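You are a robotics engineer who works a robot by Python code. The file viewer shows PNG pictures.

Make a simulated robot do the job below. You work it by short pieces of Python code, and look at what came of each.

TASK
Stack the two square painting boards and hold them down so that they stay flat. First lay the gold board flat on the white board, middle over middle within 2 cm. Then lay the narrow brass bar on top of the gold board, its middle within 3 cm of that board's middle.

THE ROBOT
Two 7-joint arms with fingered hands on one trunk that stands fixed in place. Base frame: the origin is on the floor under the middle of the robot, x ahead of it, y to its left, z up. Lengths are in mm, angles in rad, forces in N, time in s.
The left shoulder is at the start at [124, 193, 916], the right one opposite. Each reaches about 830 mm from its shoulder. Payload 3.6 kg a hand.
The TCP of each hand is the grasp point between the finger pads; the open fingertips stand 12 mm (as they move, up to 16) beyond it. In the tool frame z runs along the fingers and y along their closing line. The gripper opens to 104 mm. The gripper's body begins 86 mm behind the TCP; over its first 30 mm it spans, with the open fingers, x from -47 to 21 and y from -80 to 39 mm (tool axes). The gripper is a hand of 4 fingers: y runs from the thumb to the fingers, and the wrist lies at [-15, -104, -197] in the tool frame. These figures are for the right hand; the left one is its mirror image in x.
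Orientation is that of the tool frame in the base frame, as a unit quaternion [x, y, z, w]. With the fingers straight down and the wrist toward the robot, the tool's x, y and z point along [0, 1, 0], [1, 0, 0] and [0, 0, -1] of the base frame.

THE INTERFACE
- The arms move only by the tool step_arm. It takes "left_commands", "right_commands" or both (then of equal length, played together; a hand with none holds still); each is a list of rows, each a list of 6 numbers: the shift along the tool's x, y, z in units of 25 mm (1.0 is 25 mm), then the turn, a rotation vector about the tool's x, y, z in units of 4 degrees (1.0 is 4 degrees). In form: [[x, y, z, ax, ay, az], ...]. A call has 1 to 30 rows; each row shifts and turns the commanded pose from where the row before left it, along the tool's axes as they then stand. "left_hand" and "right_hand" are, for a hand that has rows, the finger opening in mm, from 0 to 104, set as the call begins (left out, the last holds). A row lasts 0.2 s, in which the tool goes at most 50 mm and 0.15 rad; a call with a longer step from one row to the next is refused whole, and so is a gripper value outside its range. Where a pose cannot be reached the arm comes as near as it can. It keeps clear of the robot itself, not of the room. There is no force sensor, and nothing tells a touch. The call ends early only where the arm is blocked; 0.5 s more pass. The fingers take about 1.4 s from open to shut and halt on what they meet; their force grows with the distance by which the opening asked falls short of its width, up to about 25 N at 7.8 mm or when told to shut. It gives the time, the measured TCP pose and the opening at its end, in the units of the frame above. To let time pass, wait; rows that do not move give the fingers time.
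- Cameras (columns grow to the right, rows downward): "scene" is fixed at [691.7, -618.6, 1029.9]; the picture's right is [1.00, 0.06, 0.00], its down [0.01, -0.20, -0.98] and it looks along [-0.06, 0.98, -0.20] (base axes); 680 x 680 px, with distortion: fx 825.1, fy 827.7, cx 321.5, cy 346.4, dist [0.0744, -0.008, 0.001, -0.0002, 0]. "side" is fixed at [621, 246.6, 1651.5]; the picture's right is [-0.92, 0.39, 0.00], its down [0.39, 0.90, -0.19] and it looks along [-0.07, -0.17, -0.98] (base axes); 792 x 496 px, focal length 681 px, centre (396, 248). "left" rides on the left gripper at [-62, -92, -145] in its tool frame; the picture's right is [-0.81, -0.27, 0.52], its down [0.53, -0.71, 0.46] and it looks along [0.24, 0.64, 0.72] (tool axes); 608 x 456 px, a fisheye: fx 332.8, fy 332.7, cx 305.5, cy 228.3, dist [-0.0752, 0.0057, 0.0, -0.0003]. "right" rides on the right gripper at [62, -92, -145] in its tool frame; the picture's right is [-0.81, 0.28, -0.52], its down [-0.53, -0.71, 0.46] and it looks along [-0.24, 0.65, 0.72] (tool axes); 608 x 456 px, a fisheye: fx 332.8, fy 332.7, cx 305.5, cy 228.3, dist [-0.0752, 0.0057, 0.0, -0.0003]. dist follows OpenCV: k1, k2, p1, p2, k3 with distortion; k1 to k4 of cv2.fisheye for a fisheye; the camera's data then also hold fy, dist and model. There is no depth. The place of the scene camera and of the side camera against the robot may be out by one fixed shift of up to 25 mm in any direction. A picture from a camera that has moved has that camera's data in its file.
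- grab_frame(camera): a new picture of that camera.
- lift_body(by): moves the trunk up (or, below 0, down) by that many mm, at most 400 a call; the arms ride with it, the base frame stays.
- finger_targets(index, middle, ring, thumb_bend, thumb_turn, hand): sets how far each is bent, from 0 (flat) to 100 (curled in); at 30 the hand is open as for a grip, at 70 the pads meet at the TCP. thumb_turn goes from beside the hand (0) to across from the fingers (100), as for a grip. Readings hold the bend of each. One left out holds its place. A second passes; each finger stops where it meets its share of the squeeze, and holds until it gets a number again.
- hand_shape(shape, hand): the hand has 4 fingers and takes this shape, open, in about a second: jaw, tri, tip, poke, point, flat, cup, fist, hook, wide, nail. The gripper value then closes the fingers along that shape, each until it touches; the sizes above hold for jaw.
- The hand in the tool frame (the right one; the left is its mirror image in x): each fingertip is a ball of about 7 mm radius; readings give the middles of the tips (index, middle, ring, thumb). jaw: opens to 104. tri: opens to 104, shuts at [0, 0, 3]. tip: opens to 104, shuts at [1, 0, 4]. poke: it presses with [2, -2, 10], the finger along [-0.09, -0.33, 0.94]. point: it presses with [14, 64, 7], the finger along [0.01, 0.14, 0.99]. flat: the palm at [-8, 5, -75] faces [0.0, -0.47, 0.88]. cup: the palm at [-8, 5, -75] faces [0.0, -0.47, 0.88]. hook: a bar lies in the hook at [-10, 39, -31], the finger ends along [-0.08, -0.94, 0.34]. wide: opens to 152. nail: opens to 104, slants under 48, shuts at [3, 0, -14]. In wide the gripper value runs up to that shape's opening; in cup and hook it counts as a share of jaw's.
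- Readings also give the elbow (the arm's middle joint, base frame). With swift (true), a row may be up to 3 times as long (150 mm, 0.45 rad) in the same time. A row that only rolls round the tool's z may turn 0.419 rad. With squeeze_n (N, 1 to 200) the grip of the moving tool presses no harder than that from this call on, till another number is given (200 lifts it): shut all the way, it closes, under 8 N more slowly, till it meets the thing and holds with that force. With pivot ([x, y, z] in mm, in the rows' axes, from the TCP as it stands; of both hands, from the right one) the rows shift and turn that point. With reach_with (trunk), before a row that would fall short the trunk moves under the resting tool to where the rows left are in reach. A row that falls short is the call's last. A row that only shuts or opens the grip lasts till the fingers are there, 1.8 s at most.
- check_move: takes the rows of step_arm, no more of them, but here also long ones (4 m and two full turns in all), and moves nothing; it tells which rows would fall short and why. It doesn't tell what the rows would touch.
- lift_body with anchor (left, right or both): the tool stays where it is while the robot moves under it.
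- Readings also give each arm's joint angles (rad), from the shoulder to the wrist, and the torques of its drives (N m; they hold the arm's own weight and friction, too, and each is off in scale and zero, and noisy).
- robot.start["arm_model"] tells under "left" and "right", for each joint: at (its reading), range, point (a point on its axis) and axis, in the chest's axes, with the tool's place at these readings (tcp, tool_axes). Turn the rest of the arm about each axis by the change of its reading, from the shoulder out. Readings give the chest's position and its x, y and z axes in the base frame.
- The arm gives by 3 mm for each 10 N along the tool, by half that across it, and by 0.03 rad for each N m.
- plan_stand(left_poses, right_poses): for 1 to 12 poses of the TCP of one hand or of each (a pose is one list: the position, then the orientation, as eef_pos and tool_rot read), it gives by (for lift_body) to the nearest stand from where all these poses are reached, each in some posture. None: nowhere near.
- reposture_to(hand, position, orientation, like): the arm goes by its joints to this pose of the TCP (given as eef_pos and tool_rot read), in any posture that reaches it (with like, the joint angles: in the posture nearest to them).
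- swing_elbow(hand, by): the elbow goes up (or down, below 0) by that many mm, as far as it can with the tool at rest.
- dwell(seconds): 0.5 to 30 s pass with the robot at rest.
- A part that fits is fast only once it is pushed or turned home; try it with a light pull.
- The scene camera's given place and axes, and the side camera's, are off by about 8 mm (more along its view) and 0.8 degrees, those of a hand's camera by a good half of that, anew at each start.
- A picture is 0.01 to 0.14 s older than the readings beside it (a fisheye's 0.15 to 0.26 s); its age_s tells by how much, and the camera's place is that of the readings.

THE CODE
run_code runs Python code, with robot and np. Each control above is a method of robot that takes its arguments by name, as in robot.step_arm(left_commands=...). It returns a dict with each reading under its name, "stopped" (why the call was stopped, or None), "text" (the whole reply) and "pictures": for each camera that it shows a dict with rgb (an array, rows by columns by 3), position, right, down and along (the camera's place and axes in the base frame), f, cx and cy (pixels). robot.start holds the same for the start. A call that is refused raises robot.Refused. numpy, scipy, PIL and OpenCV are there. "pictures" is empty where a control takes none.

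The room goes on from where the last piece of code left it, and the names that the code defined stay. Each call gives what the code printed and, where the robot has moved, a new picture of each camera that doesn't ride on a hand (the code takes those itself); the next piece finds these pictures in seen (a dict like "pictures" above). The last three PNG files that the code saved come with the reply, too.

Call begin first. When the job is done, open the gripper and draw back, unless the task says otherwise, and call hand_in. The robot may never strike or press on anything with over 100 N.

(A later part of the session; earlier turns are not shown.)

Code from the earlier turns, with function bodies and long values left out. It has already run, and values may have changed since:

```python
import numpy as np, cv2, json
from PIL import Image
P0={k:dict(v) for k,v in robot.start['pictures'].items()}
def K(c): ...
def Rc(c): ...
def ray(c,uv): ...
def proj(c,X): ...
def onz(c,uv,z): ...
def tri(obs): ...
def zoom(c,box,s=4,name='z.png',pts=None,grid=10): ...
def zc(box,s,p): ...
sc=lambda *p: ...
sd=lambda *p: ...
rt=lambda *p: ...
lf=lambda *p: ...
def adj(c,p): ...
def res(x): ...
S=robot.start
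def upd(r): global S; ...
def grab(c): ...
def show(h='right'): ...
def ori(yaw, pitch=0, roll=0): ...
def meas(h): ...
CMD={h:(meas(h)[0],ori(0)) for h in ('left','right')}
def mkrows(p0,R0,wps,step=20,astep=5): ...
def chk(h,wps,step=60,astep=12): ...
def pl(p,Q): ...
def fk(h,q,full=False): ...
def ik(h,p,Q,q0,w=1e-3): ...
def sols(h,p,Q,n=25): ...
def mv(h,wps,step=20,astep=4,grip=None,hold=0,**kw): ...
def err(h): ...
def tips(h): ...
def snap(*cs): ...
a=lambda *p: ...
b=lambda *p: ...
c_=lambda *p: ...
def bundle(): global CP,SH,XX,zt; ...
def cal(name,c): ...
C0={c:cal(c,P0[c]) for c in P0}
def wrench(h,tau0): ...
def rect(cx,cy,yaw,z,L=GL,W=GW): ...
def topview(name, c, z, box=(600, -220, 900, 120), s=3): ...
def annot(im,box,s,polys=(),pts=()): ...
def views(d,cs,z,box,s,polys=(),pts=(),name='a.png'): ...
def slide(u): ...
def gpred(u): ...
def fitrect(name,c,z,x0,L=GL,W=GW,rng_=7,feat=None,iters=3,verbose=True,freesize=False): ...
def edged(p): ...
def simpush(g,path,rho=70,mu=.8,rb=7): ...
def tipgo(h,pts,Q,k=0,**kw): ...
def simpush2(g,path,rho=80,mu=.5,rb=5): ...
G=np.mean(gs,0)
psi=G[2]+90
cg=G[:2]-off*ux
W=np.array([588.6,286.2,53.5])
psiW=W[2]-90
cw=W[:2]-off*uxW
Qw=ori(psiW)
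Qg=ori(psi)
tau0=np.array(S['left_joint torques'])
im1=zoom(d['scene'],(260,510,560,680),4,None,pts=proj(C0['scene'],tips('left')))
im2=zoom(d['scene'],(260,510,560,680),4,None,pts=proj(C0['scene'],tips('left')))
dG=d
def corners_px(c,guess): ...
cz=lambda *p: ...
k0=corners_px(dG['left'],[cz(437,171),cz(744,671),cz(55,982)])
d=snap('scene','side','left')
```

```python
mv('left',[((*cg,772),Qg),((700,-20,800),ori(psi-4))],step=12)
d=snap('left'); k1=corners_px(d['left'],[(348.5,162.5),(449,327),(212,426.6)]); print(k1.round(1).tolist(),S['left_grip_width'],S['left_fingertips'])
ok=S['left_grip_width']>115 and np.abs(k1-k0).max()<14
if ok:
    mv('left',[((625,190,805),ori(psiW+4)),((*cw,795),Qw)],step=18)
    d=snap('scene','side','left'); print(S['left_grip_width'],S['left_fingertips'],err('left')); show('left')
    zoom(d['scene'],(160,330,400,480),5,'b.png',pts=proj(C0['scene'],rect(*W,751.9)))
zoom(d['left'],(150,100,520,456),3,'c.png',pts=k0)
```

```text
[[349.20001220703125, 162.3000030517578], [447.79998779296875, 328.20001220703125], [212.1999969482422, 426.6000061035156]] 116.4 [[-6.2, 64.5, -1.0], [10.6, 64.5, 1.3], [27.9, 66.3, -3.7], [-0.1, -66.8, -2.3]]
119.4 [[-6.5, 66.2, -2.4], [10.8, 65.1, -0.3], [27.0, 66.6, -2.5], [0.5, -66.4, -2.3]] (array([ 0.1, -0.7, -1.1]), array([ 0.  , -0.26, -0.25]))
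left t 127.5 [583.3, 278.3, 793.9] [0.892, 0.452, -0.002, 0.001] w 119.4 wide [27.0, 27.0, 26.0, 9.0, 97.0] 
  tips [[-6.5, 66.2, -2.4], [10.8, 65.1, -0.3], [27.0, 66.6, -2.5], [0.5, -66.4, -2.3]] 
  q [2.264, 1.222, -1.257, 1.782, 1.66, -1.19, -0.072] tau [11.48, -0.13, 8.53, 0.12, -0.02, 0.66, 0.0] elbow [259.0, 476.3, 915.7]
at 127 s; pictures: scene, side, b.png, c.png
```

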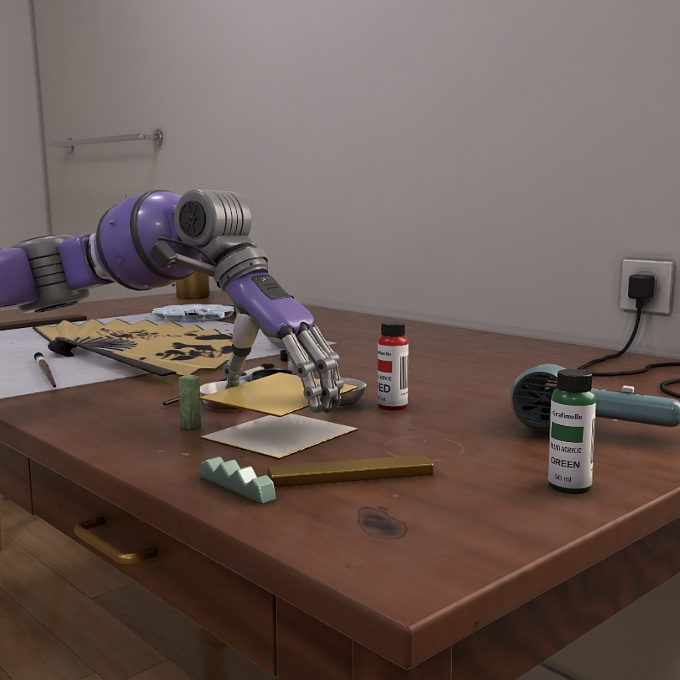

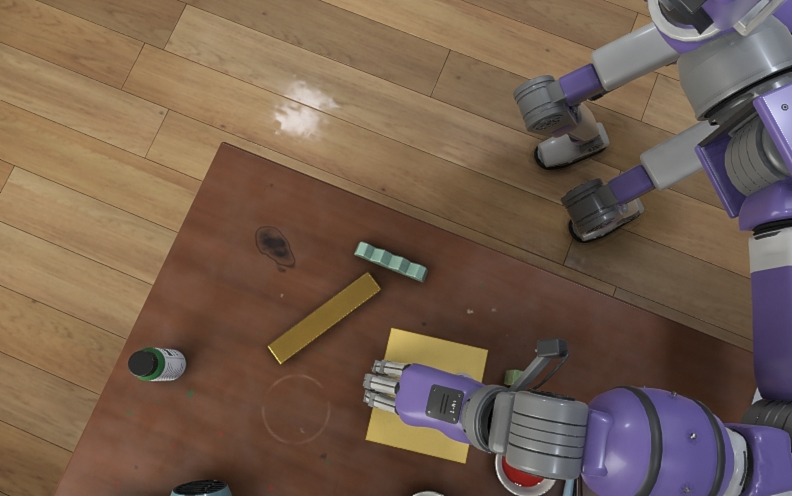

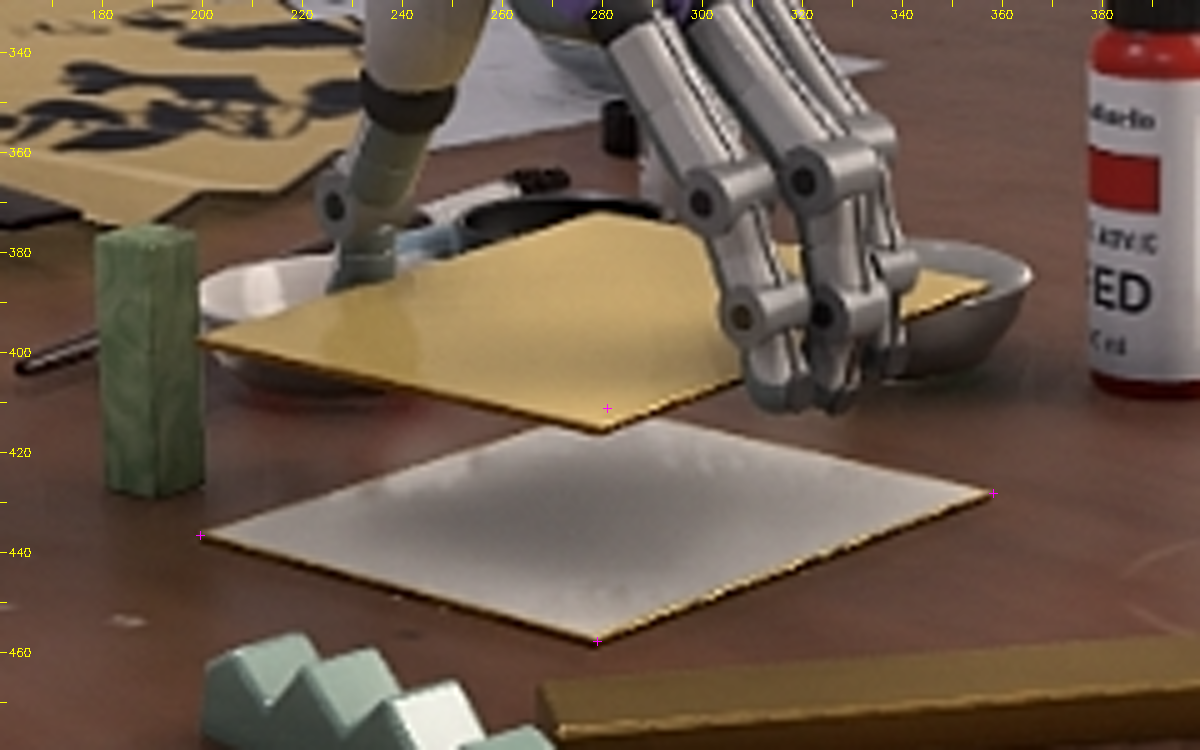

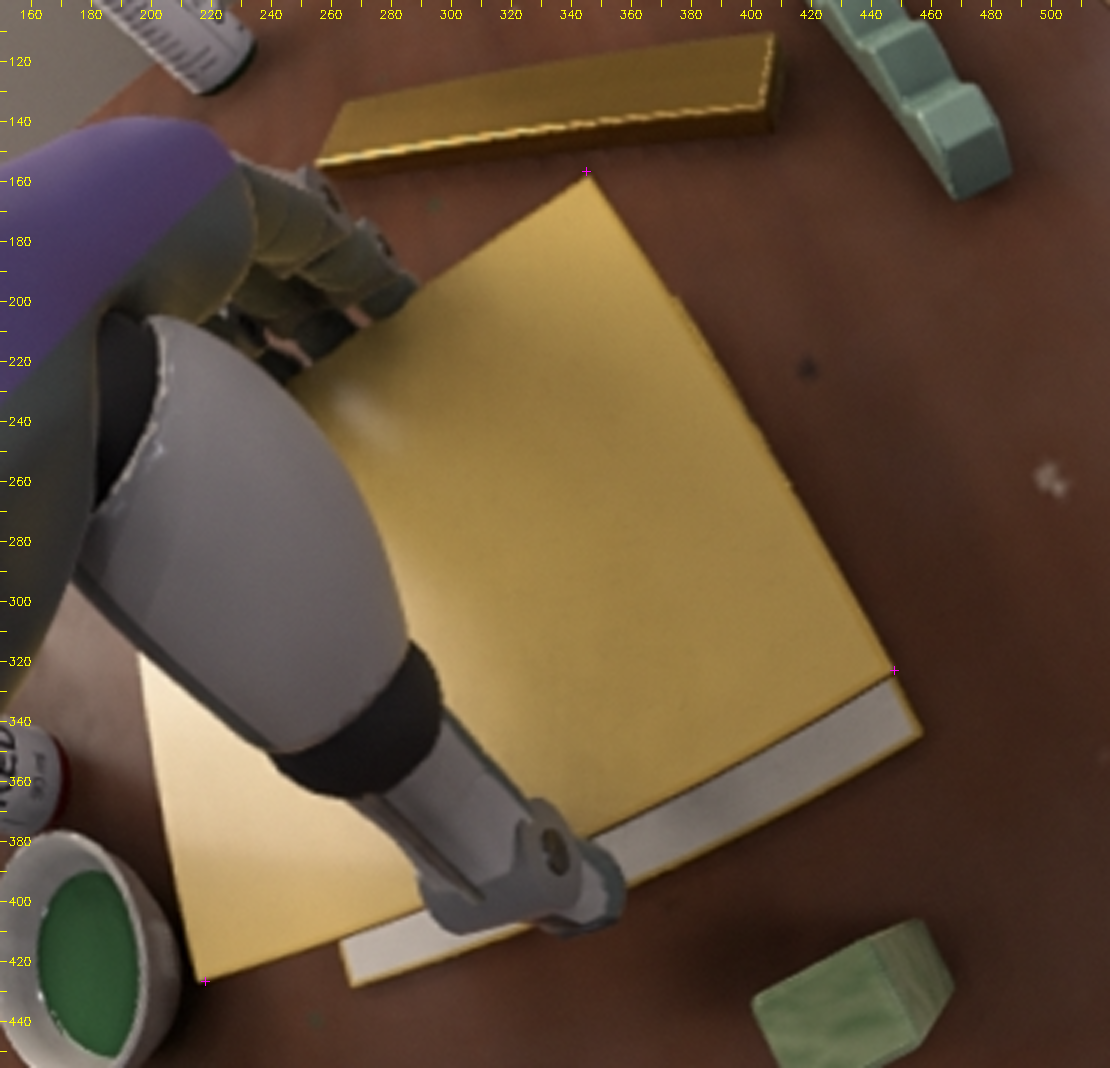

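```python
zb=S['left_eef_pos'][2]+4.7
gs=fitrect('side',d['side'],zb,W,rng_=6)
q_=lambda *p: zc((160,330),5,p)
for sp,cp_ in (((391.5,328),q_(604,430)),((488,349.5),q_(199,338)),((465.5,463),q_(600,211)),((365.5,440),q_(991,284))):
    print(tri([(C0['side'],corners_px(d['side'],[sp])[0]),(C0['scene'],cp_)])[0].round(1))
print(rect(*W,751.9).round(1).tolist())
dxy=np.clip(W[:2]-gs[:2],-4,4); dyaw=np.clip(W[2]-gs[2],-2,2); print(dxy,dyaw)
cw2=cw+dxy; Qw2=ori(psiW+dyaw)
mv('left',[((*cw2,768),Qw2)],step=6); tau0=np.array(S['left_joint torques'])
for z in (762,759,757.5,756):
    mv('left',[((*cw2,z),Qw2)],step=3); f=wrench('left',tau0); e=err('left'); print(z,e,f.round(1),tips('left')[:,2].round(1),S['left_grip_width'])
    if f[2]>2: break
d=snap('scene','side','left')
zoom(d['scene'],(160,350,400,480),5,'b.png',pts=proj(C0['scene'],rect(*W,751.9)))
zoom(d['left'],(150,100,520,456),3,'c.png',pts=k0)
fitrect('side',d['side'],S['left_eef_pos'][2]+4.7,W,rng_=6)
```

```text
side [589.6 285.4  54.5 136.4 121.9] n [19 30 17 30] mad 0.25
[599.3 194.5 797.4]
[500.6 265.2 798.3]
[579.8 376.  802.8]
[678.2 305.  801.9]
[[678.2, 304.8, 751.9], [597.0, 195.1, 751.9], [499.0, 267.6, 751.9], [580.2, 377.3, 751.9]]
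[-0.98493416  0.75585527] -0.9545389353835674
762 (array([ 0. , -1.3, -1.2]), array([-0.05, -0.41, -0.17])) [ 1.1 -0.3 -1.1] [763.3 761.1 763.2 762.4] 119.6
759 (array([ 0.5, -0. ,  0. ]), array([-0.05, -0.41, -0.17])) [-0.   0.3  0.3] [761.5 759.3 761.4 761.2] 119.2
757.5 (array([-0.4, -0.8,  0.1]), array([-0.15, -0.2 , -0.17])) [ 0.5 -0.2  0.8] [760.2 758.  760.2 759.7] 119.2
756 (array([-0.3, -0.8,  1.2]), array([-0.46, -0.1 , -0.17])) [ 0.7 -0.   2.5] [760.1 758.  760.2 759. ] 119.2
side [588.3 286.2  53.3 136.4 121.9] n [18 30 18 30] mad 0.27
at 131 s; pictures: scene, side, b.png, c.png
```

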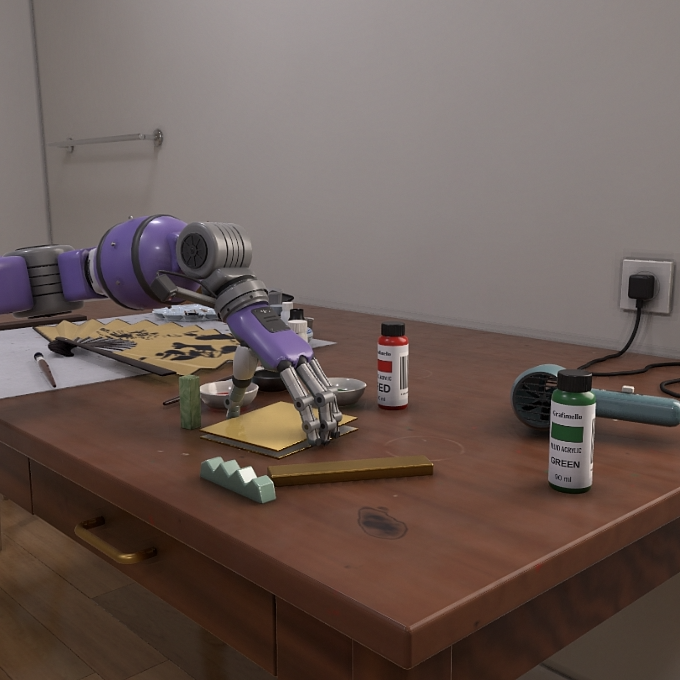

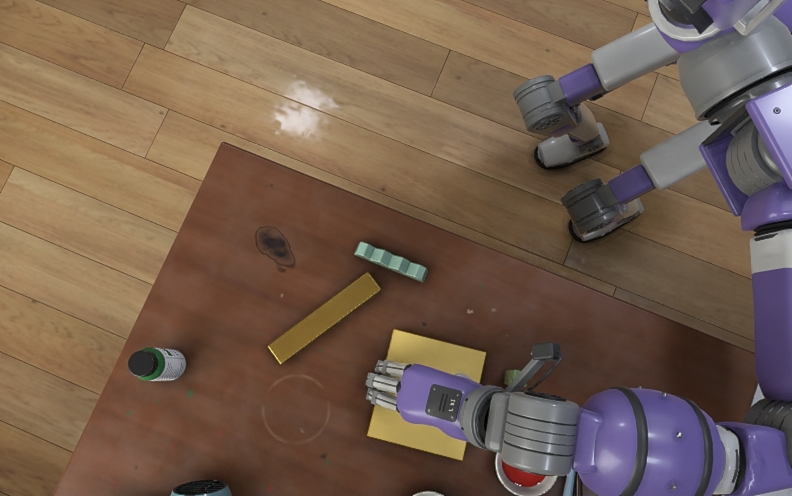

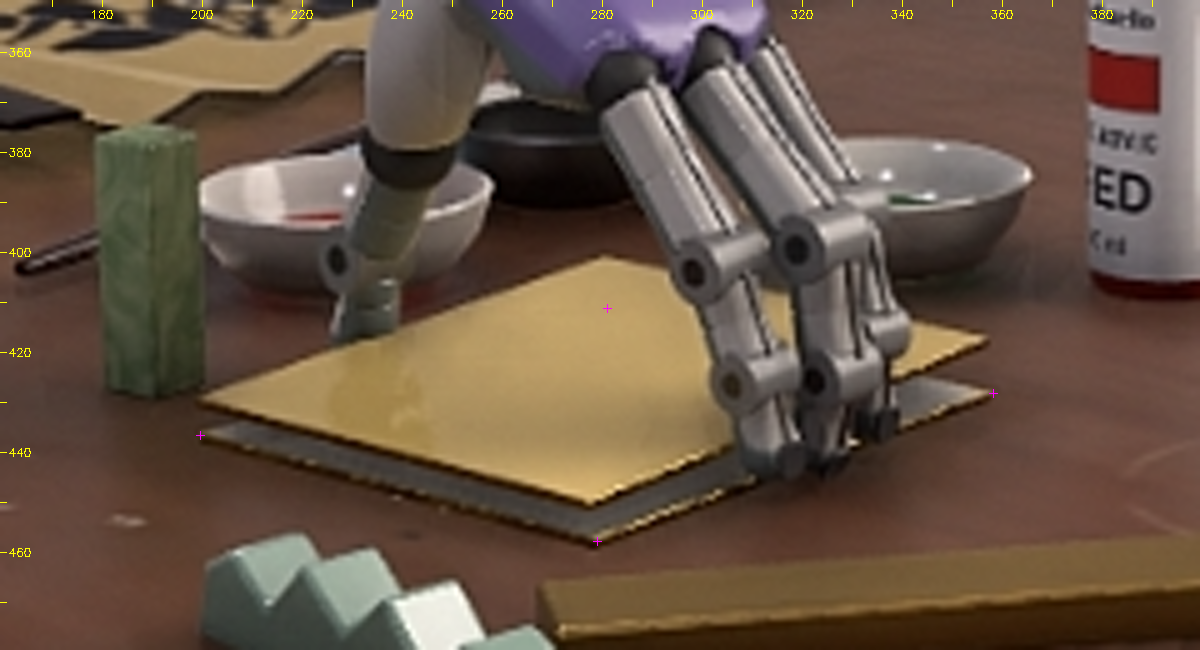

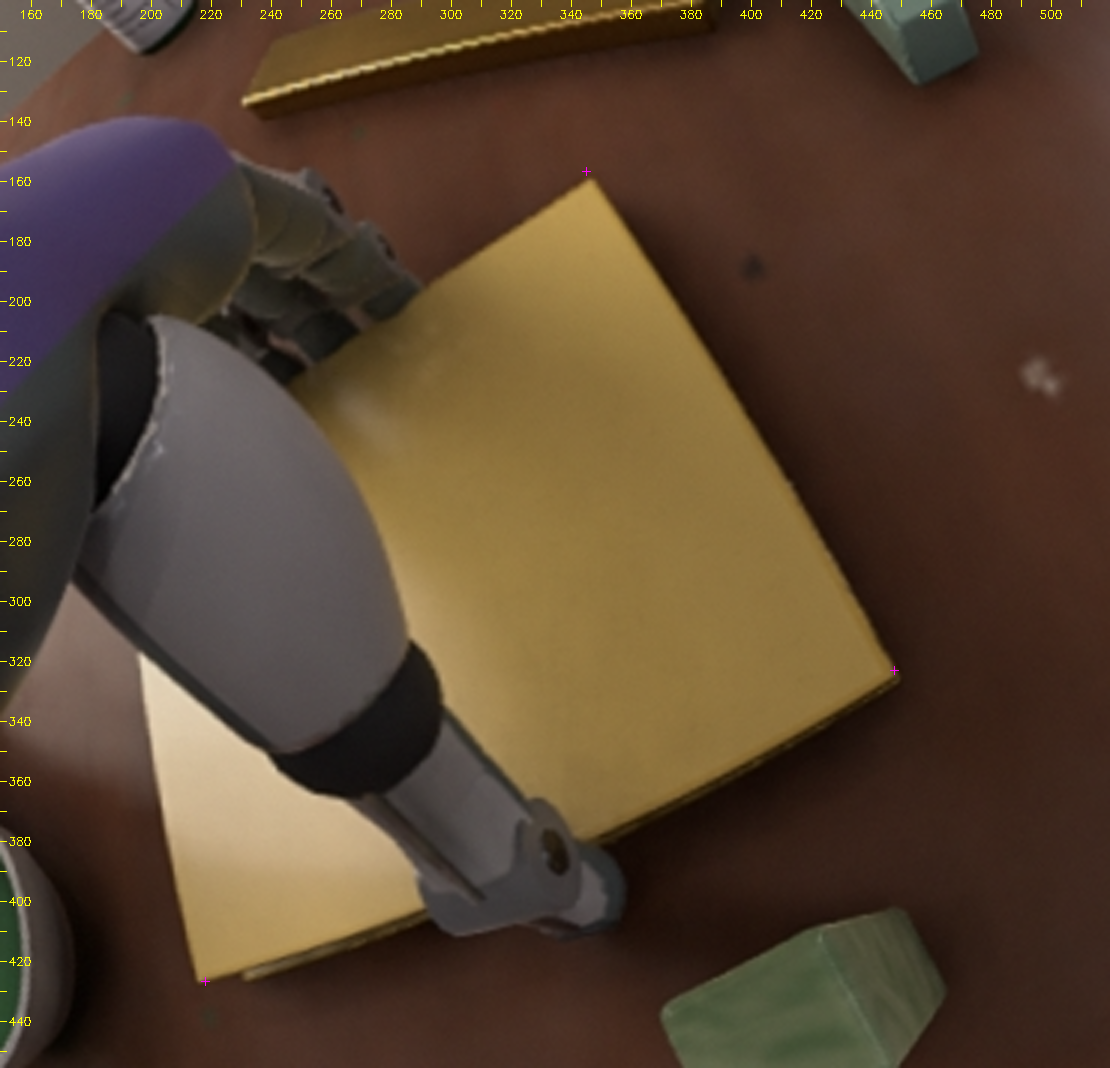

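```python
mv('left',[((*cw2,757),Qw2)],grip=122,hold=2); print(S['left_grip_width'])
mv('left',[CMD['left']],grip=128,hold=2); print(S['left_grip_width'])
mv('left',[CMD['left']],grip=134,hold=2); print(S['left_grip_width'])
d=snap('scene'); im1=zoom(d['scene'],(160,350,400,480),5,None,pts=proj(C0['scene'],rect(*W,751.9)))
mv('left',[((*cw2,775),Qw2)],step=4); mv('left',[((*cw2,850),Qw2)],step=15)
d=snap('scene','side','left'); im2=zoom(d['scene'],(160,350,400,480),5,None,pts=proj(C0['scene'],rect(*W,751.9)))
Image.fromarray(np.vstack([im1,im2])).save('b.png')
gs=[fitrect(c,d[c],754,W,rng_=6) for c in ('scene','side','left')]
Image.fromarray(d['left']['rgb']).save('c.png')
```

```text
122.9
128.3
134.5
scene [586.7 288.8  53.3 136.4 121.9] n [24 29 27 25] mad 0.43
side [587.9 285.8  53.3 136.4 121.9] n [17 30 10 30] mad 0.29
left [588.7 285.3  53.6 136.4 121.9] n [30 30  0  1] mad 0.25
at 137 s; pictures: scene, side, b.png, c.png
```

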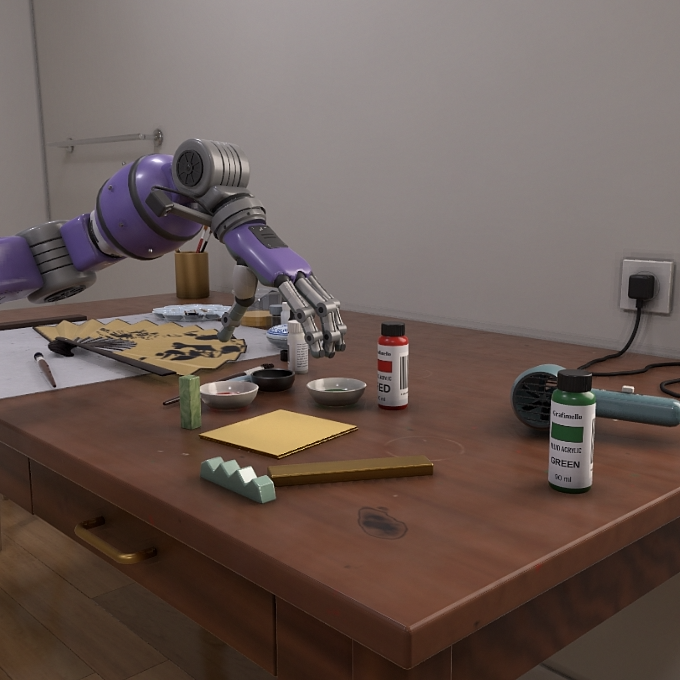

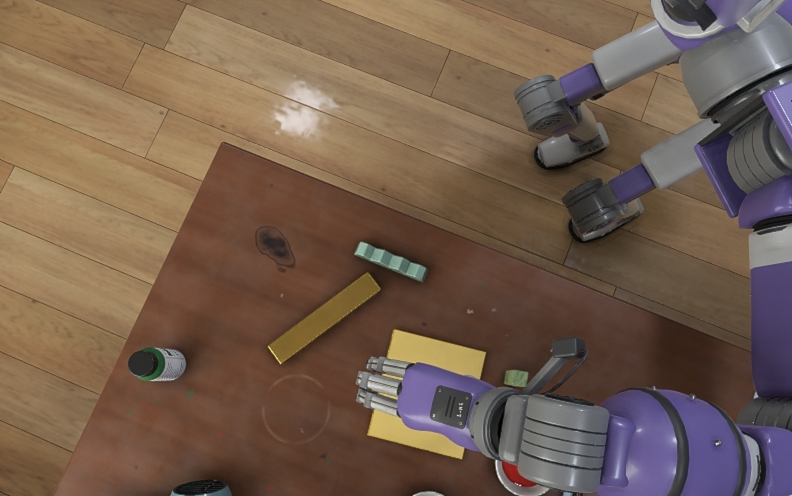

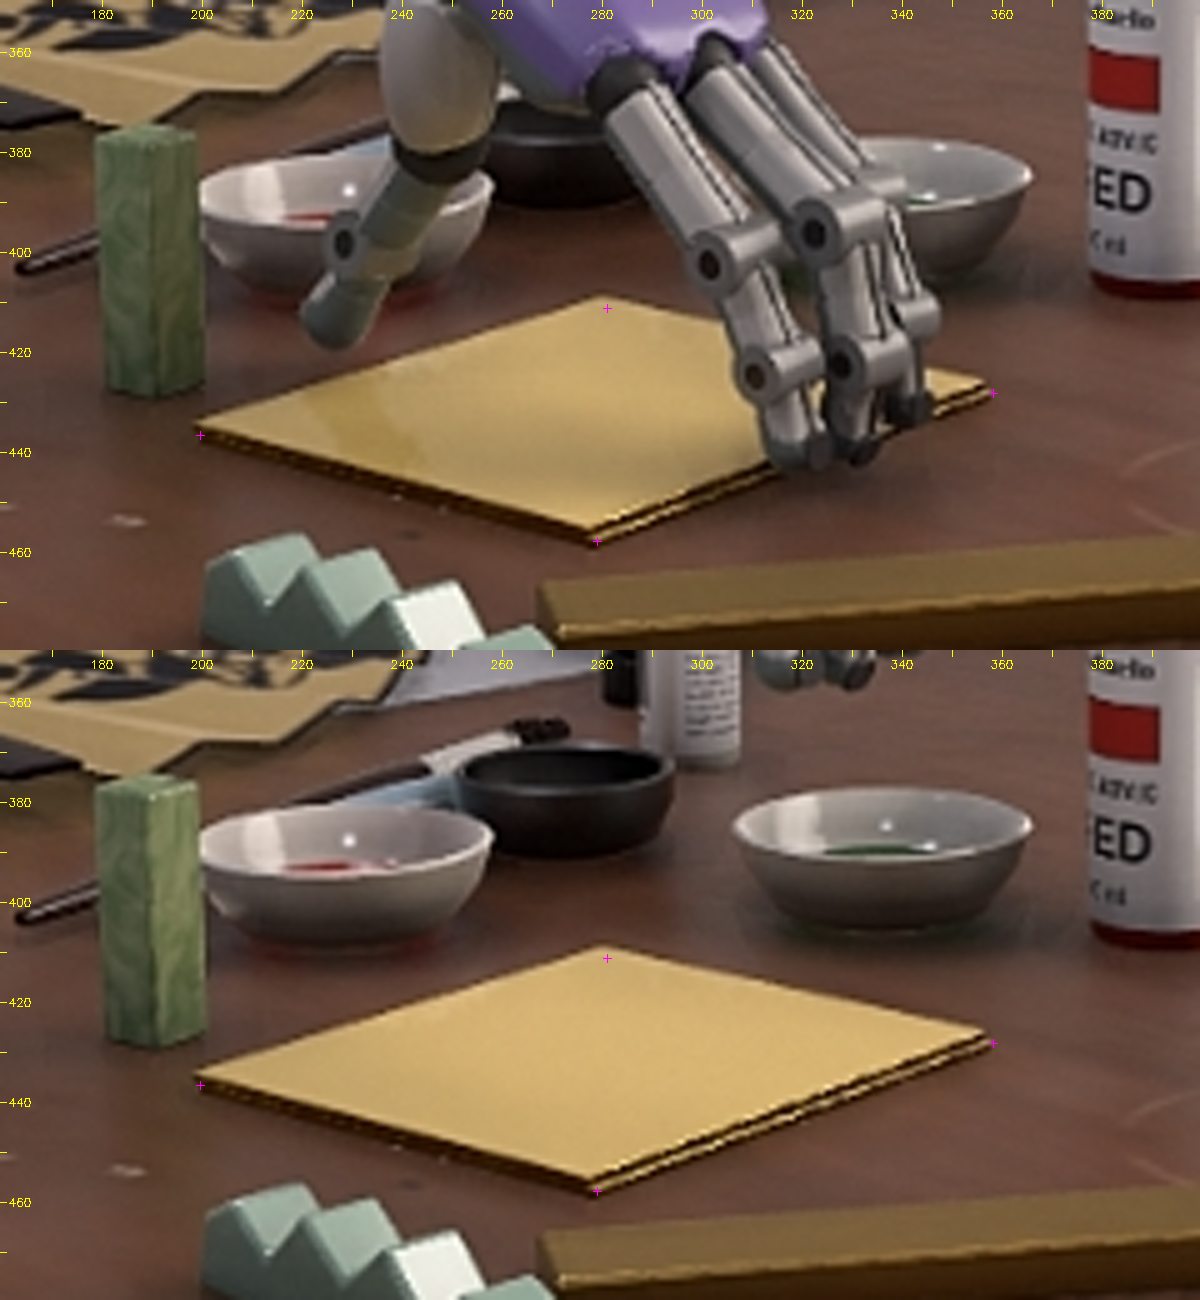

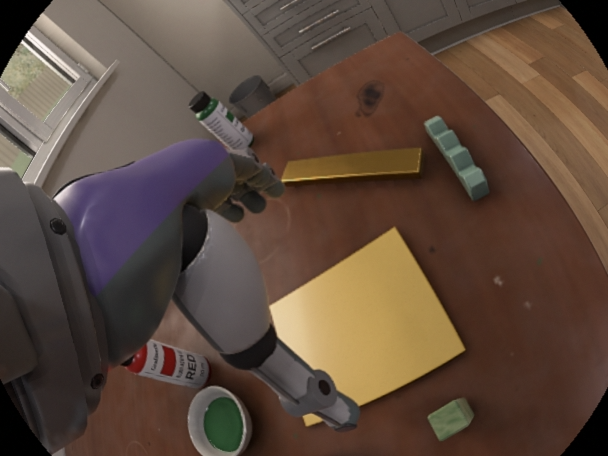

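```python
GS=np.array([588.2,285.9,53.4])
BL,BW,BZ=159.6,28.5,761.2
bar0=np.array([672.6,147.4,14.4])
gs=[fitrect(c,P0[c],BZ,bar0,BL,BW,rng_=4,freesize=True) for c in ('side','right','left')]
upd(robot.hand_shape(shape='jaw',hand='left'))
psiB=bar0[2]-90; Qb=ori(psiB); xb=Qb.apply([1,0,0])[:2]; cb=bar0[:2]-2.5*xb
psiP=11.6-90; Qpl=ori(psiP); cpl=GS[:2]-2.5*Qpl.apply([1,0,0])[:2]
chk('left',[((*cb,850),Qb),((*cb,760),Qb),((*cb,800),Qb),((*cpl,800),Qpl),((*cpl,764),Qpl)],step=30,astep=6)
mv('left',[((*cb,850),Qb)],step=15,grip=52,squeeze_n=200); mv('left',[((*cb,790),Qb)],step=10,hold=1); show('left'); print(err('left'),tips('left').round(1).tolist())
d=snap('scene','side','left')
gs=[fitrect(c,d[c],BZ,bar0,BL,BW,rng_=4) for c in ('side','left')]
views(d,['side','left'],BZ,(560,60,800,260),3,[rect(*bar0,BZ,BL,BW)],tips('left'))
```

```text
side [672.8 146.8  14.4 160.2  29.1] n [30 30 30 30] mad 0.02
right [671.9 148.3  14.2 159.   27.6] n [30 30 30 28] mad 0.23
left [672.7 148.   14.7 159.7  29. ] n [30 22 30 29] mad 0.23
20 rows: every row is in reach
left fingertips at the last pose, as now bent (base frame): [[591.0, 226.0, 761.0], [608.0, 230.0, 760.0], [625.0, 231.0, 765.0], [571.0, 344.0, 762.0]]
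left t 141.8 [668.8, 145.4, 790.1] [0.992, 0.125, 0.001, 0.0] w 51.8 jaw [50.0, 50.0, 50.0, 50.0, 100.0] 
  tips [[-6.3, 32.8, 3.5], [11.6, 33.3, 4.5], [27.2, 33.6, -0.6], [-0.7, -34.3, 3.6]] 
  q [2.262, 0.607, -1.204, 1.103, 1.857, -1.415, -0.827] tau [16.46, 0.16, 7.49, 1.68, 0.42, 0.56, -0.01] elbow [395.4, 348.6, 911.1]
(array([-1.4, -1.4,  0.1]), array([-0.01,  0.11,  0.04])) [[670.8, 112.1, 786.6], [688.3, 116.0, 785.6], [703.5, 119.6, 790.8], [659.6, 178.5, 786.5]]
side [672.8 146.7  14.4 159.6  28.5] n [15 30 13 30] mad 0.26
left [672.  149.2  14.4 159.6  28.5] n [ 7 30  9  0] mad 0.28
at 142 s; pictures: scene, side, a.png
```

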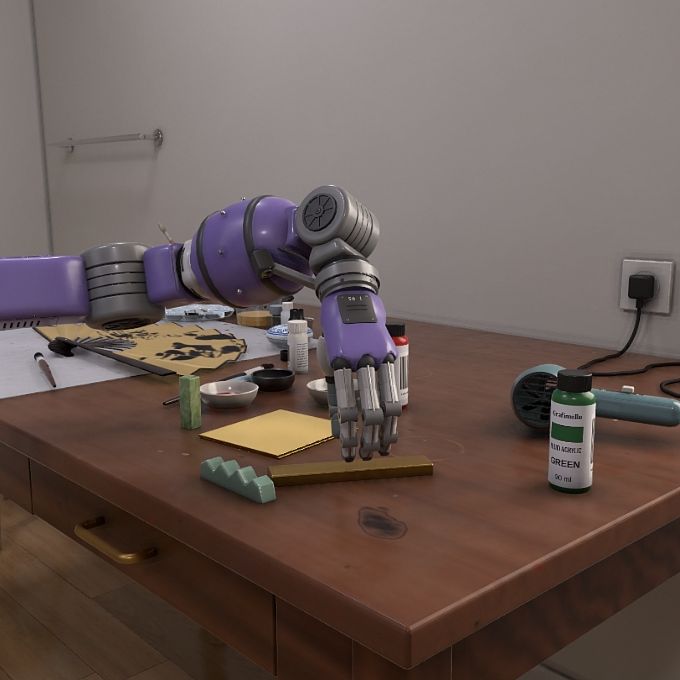

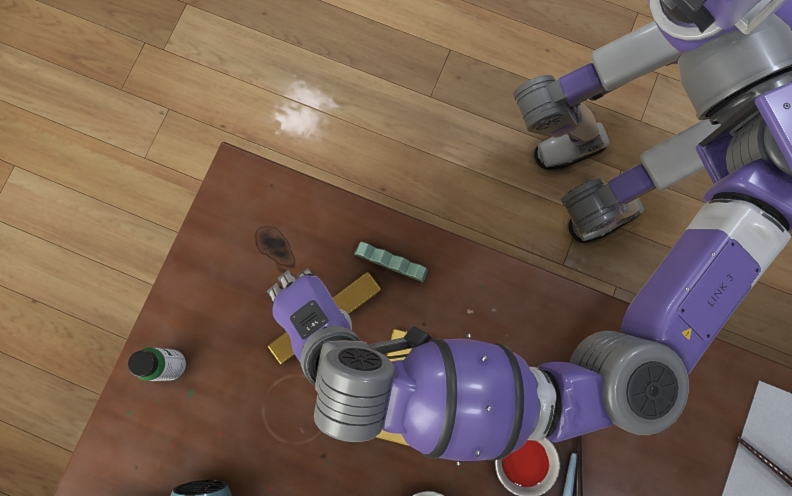

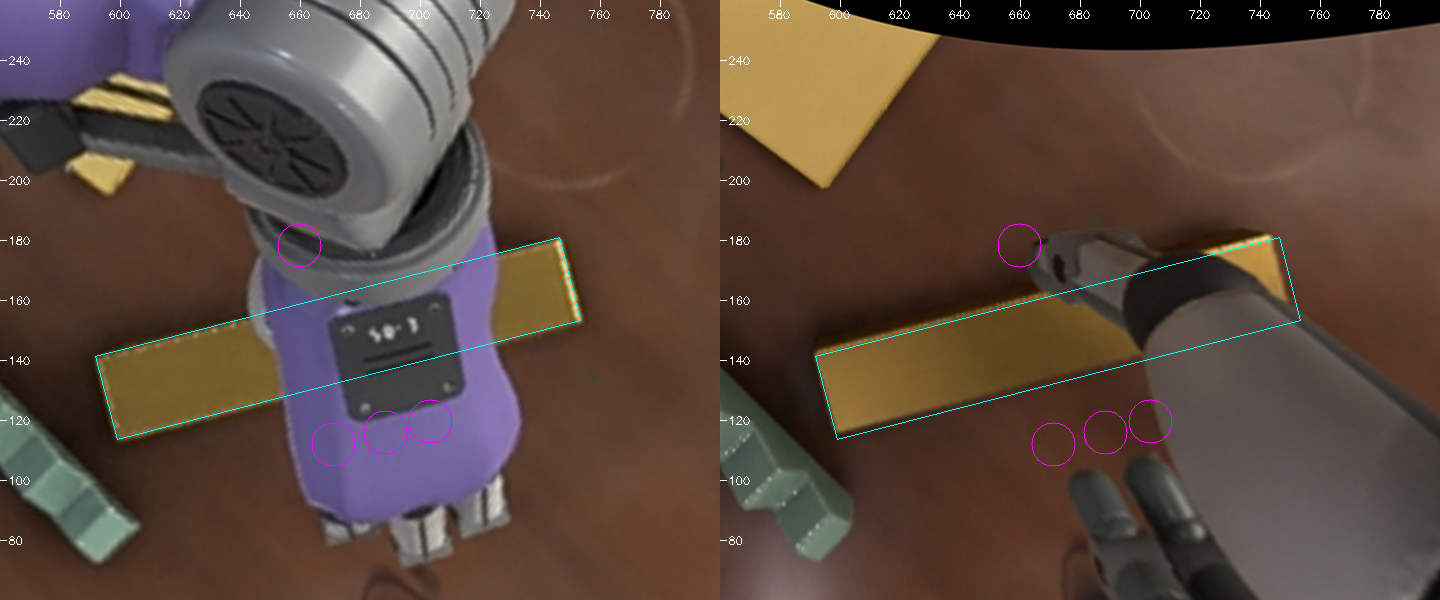

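```python
upd(robot.hand_shape(shape='tri',hand='left'))
mv('left',[CMD['left']],grip=46,hold=4); show('left')
T=np.array(S['left_fingertips']); print(T)
zlow=max(T[[0,1,3],2])
cb=bar0[:2]+[0,.7]-2.5*xb
mv('left',[((*cb,770),Qb)],step=6); tau0=np.array(S['left_joint torques'])
for z in (765,763,762,761):
    mv('left',[((*cb,z),Qb)],step=3); f=wrench('left',tau0); e=err('left'); print(z,e,f.round(1),tips('left').round(1).tolist())
    if f[2]>1.5: break
d=snap('scene','left')
zoom(d['scene'],(240,400,460,510),5,'b.png',pts=proj(C0['scene'],tips('left')))
zoom(d['left'],(150,100,520,456),3,'c.png')
```

```text
left t 145.1 [668.7, 145.4, 790.0] [0.992, 0.125, 0.0, 0.0] w 46.0 tri [52.0, 53.0, 95.0, 51.0, 100.0] 
  tips [[-8.8, 29.8, 4.1], [9.2, 30.6, 4.4], [25.5, -7.0, -54.7], [0.2, -31.6, 3.1]] 
  q [2.262, 0.609, -1.204, 1.105, 1.857, -1.415, -0.827] tau [17.2, -0.08, 7.2, 1.24, 0.44, 0.44, -0.05] elbow [395.5, 351.4, 913.7]
[[ -8.8  29.8   4.1]
 [  9.2  30.6   4.4]
 [ 25.5  -7.  -54.7]
 [  0.2 -31.6   3.1]]
765 (array([-1.3,  0.2, -0.4]), array([-0.01,  0.11,  0.04])) [-0.4  0.4  0.6] [[667.8, 116.6, 760.5], [685.4, 120.3, 760.2], [691.8, 160.8, 819.3], [661.3, 178.4, 761.5]]
763 (array([-1.4, -0.3, -0.4]), array([0.  , 0.  , 0.04])) [-0.   0.4  0.8] [[667.7, 116.1, 758.5], [685.3, 119.8, 758.2], [691.8, 160.3, 817.3], [661.2, 177.9, 759.5]]
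762 (array([-0.5, -0.3, -0.1]), array([-0.01,  0.11,  0.04])) [0.1 0.3 1.6] [[668.6, 116.1, 757.8], [686.2, 119.8, 757.5], [692.6, 160.3, 816.6], [662.1, 177.9, 758.8]]
at 148 s; pictures: scene, side, b.png, c.png
```

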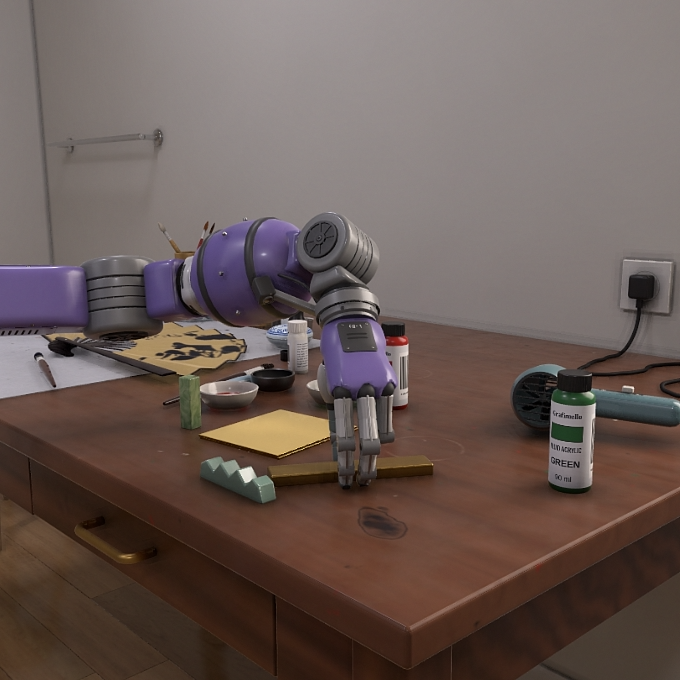

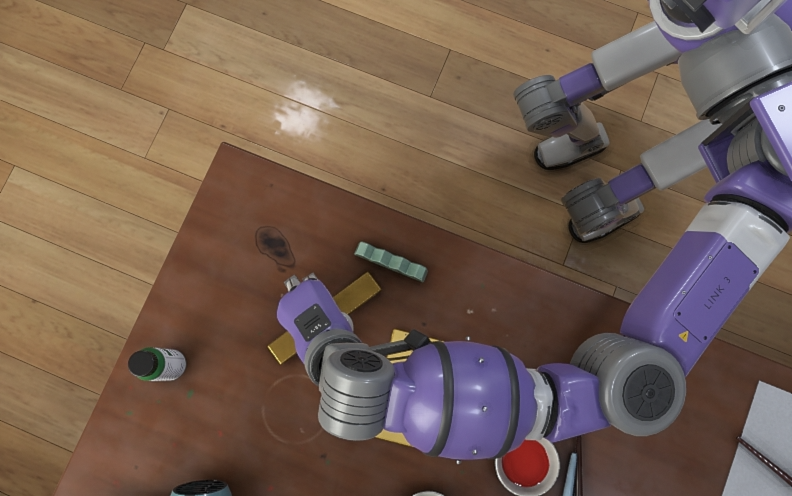

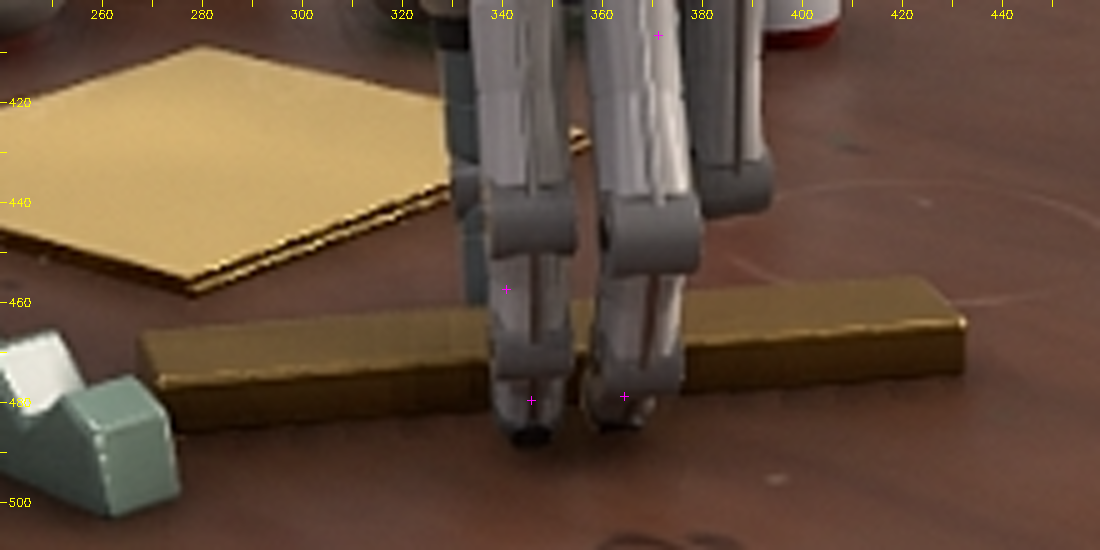

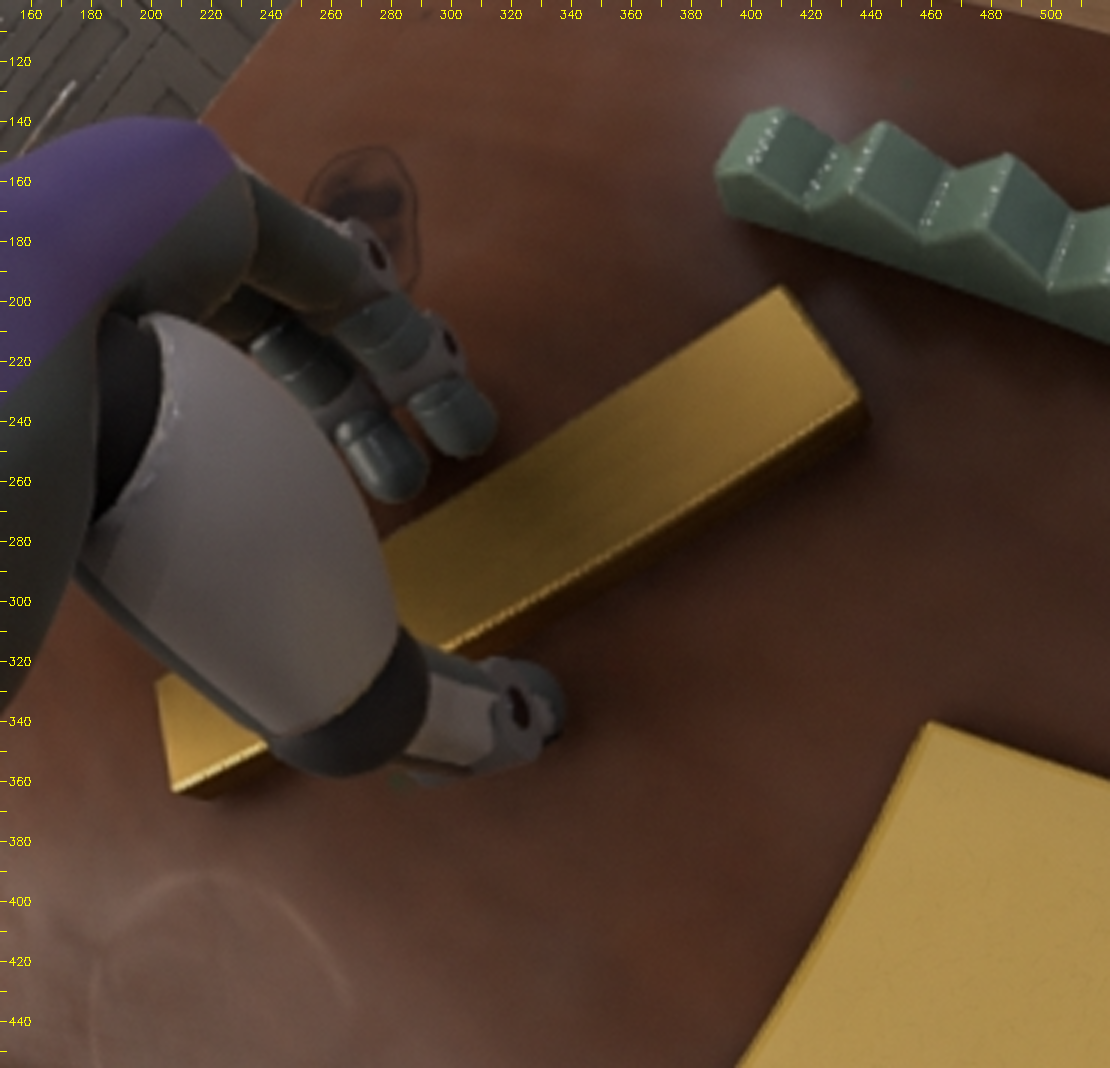

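```python
cb=bar0[:2]+[.4,.5]; Qb=ori(psiB,-1)
mv('left',[((*cb,762.3),Qb)],step=2); print(err('left'),tips('left').round(1).tolist())
mv('left',[CMD['left']],grip=0,hold=6,squeeze_n=15); show('left'); print(err('left'),tips('left').round(1).tolist())
dB=snap('scene','left'); cz=lambda *p: zc((150,100),3,p)
im1=zoom(dB['left'],(170,160,470,400),3,None)
mv('left',[((*cb,774),Qb)],step=3); upd(robot.dwell(seconds=1)); show('left'); print(err('left'),wrench('left',tau0).round(1))
d=snap('scene','side','left')
im2=zoom(d['left'],(170,160,470,400),3,None)
Image.fromarray(np.hstack([im1,im2])).save('c.png')
zoom(d['scene'],(240,400,460,510),5,'b.png',pts=proj(C0['scene'],tips('left')))
```

```text
(array([-1.8, -0.4, -0.2]), array([ 0.12, -0.34, -0.08])) [[670.1, 116.4, 758.5], [687.7, 120.1, 758.1], [694.2, 161.5, 816.5], [663.5, 178.1, 758.5]]
left t 151.4 [671.1, 147.2, 762.5] [0.992, 0.126, -0.002, 0.008] w 22.9 tri [62.0, 62.0, 100.0, 59.0, 100.0] 
  tips [[-7.6, 17.4, 3.7], [9.0, 17.8, 4.6], [25.3, -5.1, -65.8], [0.5, -21.7, 2.4]] 
  q [2.203, 0.614, -1.194, 1.103, 1.848, -1.377, -0.862] tau [16.39, 0.55, 6.95, 1.27, 0.23, 0.34, -0.03] elbow [391.9, 349.1, 901.6]
(array([-1.9, -0.7,  0.2]), array([ 0.12, -0.34, -0.08])) [[668.1, 128.4, 759.1], [684.3, 132.1, 758.1], [694.4, 159.5, 828.1], [666.2, 168.3, 759.8]]
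left t 153.7 [672.3, 147.3, 772.3] [0.992, 0.126, -0.002, 0.009] w 22.0 tri [62.0, 62.0, 100.0, 59.0, 100.0] 
  tips [[-7.6, 17.4, 3.7], [9.0, 17.8, 4.6], [25.3, -5.1, -65.8], [0.5, -21.7, 2.4]] 
  q [2.253, 0.62, -1.236, 1.101, 1.887, -1.379, -0.855] tau [19.73, -0.17, 9.35, 1.45, 0.84, 0.74, 0.03] elbow [395.9, 352.0, 905.4]
(array([-0.7, -0.6, -1.7]), array([ 0.01, -0.36, -0.08])) [-0.2  0.4 -4.3]
at 154 s; pictures: scene, side, c.png, b.png
```

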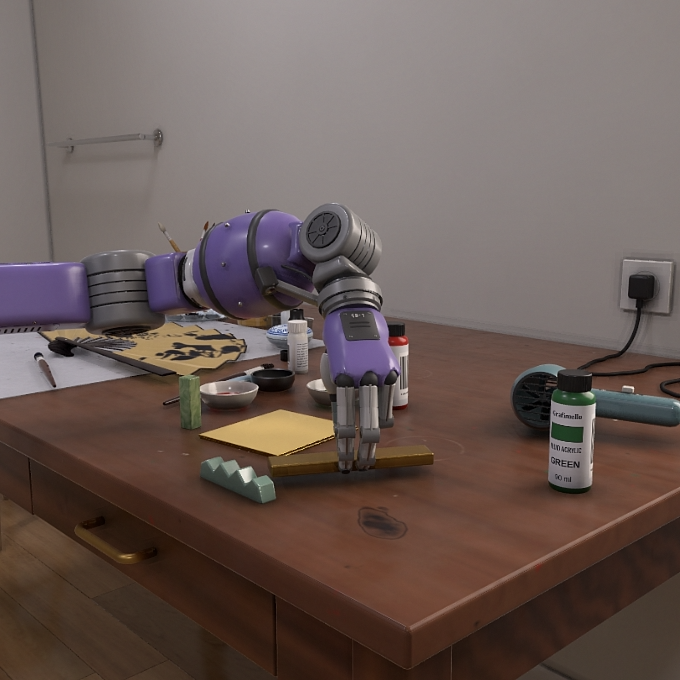

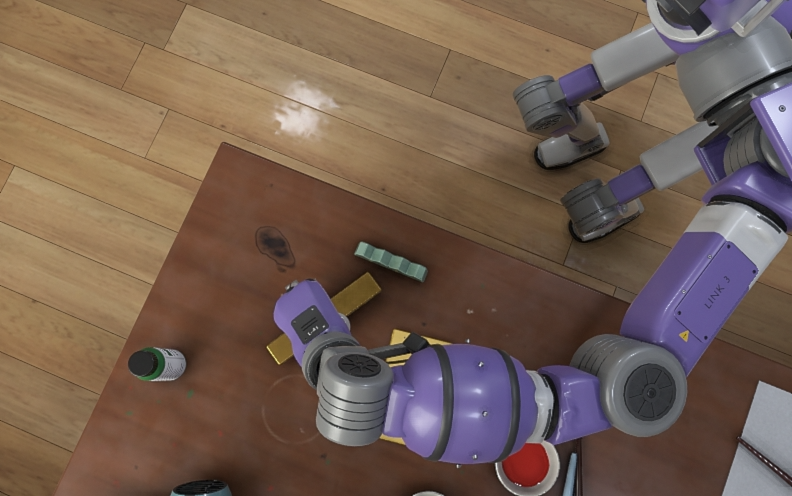

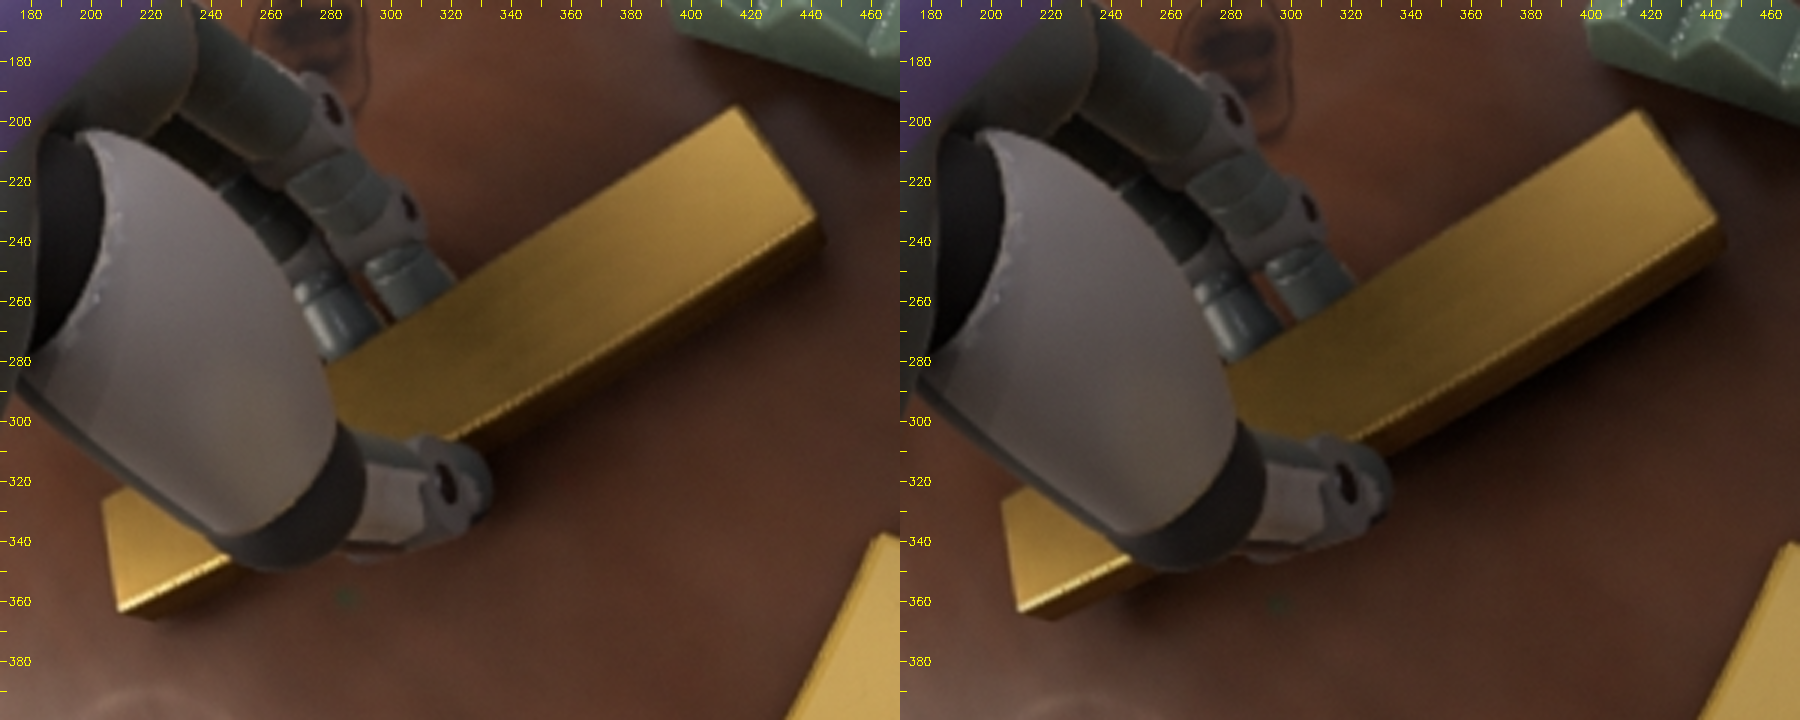

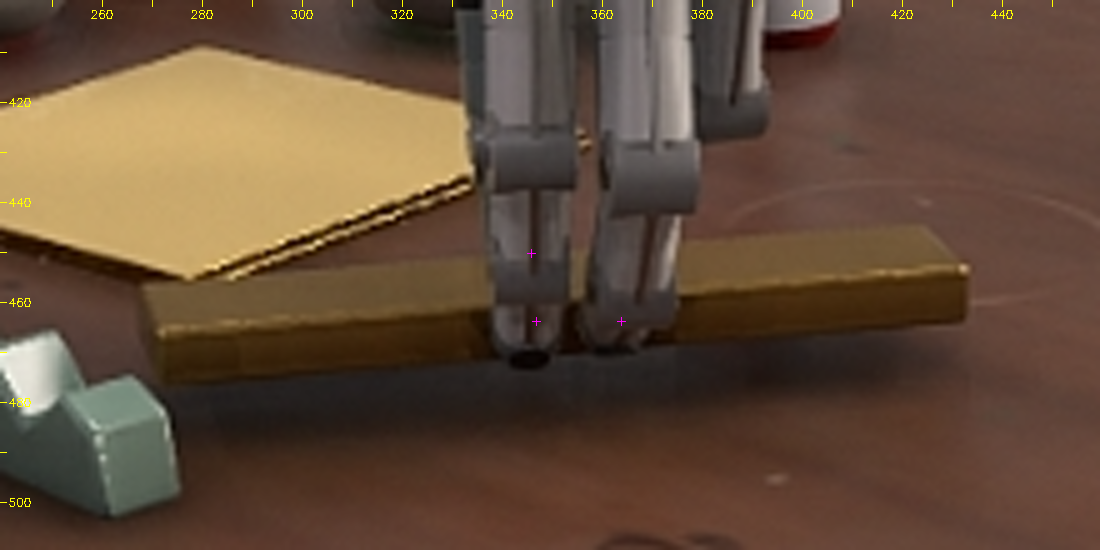

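```python
Qpl=ori(psiP,-1); cpl=GS[:2]-[0.8,0.2]
mv('left',[((*cb,792),Qb),((*cpl,792),Qpl)],step=12); mv('left',[((*cpl,778),Qpl)],step=5)
show('left'); print(err('left'),wrench('left',tau0).round(1))
d=snap('scene','side','left')
zb=S['left_eef_pos'][2]-2
zoom(d['scene'],(160,350,400,480),5,'b.png',pts=proj(C0['scene'],rect(GS[0],GS[1],11.6,zb,BL,BW)))
zoom(d['left'],(150,100,520,456),3,'c.png',pts=proj(cal('left',d['left']),np.vstack([rect(GS[0],GS[1],11.6,zb,BL,BW),rect(*GS,754)])))
```

```text
left t 158.1 [586.4, 285.4, 777.7] [0.995, 0.101, -0.001, 0.008] w 0.3 tri [71.0, 71.0, 100.0, 71.0, 100.0] 
  tips [[-9.1, 2.1, 3.9], [9.1, 1.4, 3.0], [24.8, -4.1, -65.9], [-0.3, -3.5, 2.0]] 
  q [2.149, 1.035, -1.122, 1.374, 1.997, -1.51, -1.004] tau [13.09, 1.54, 8.34, 1.25, 0.53, 0.44, -0.03] elbow [303.8, 449.5, 895.6]
(array([-1. , -0.3, -0.3]), array([ 0.1 , -0.21,  0.01])) [0.2 0.7 1.7]
at 158 s; pictures: scene, side, b.png, c.png
```

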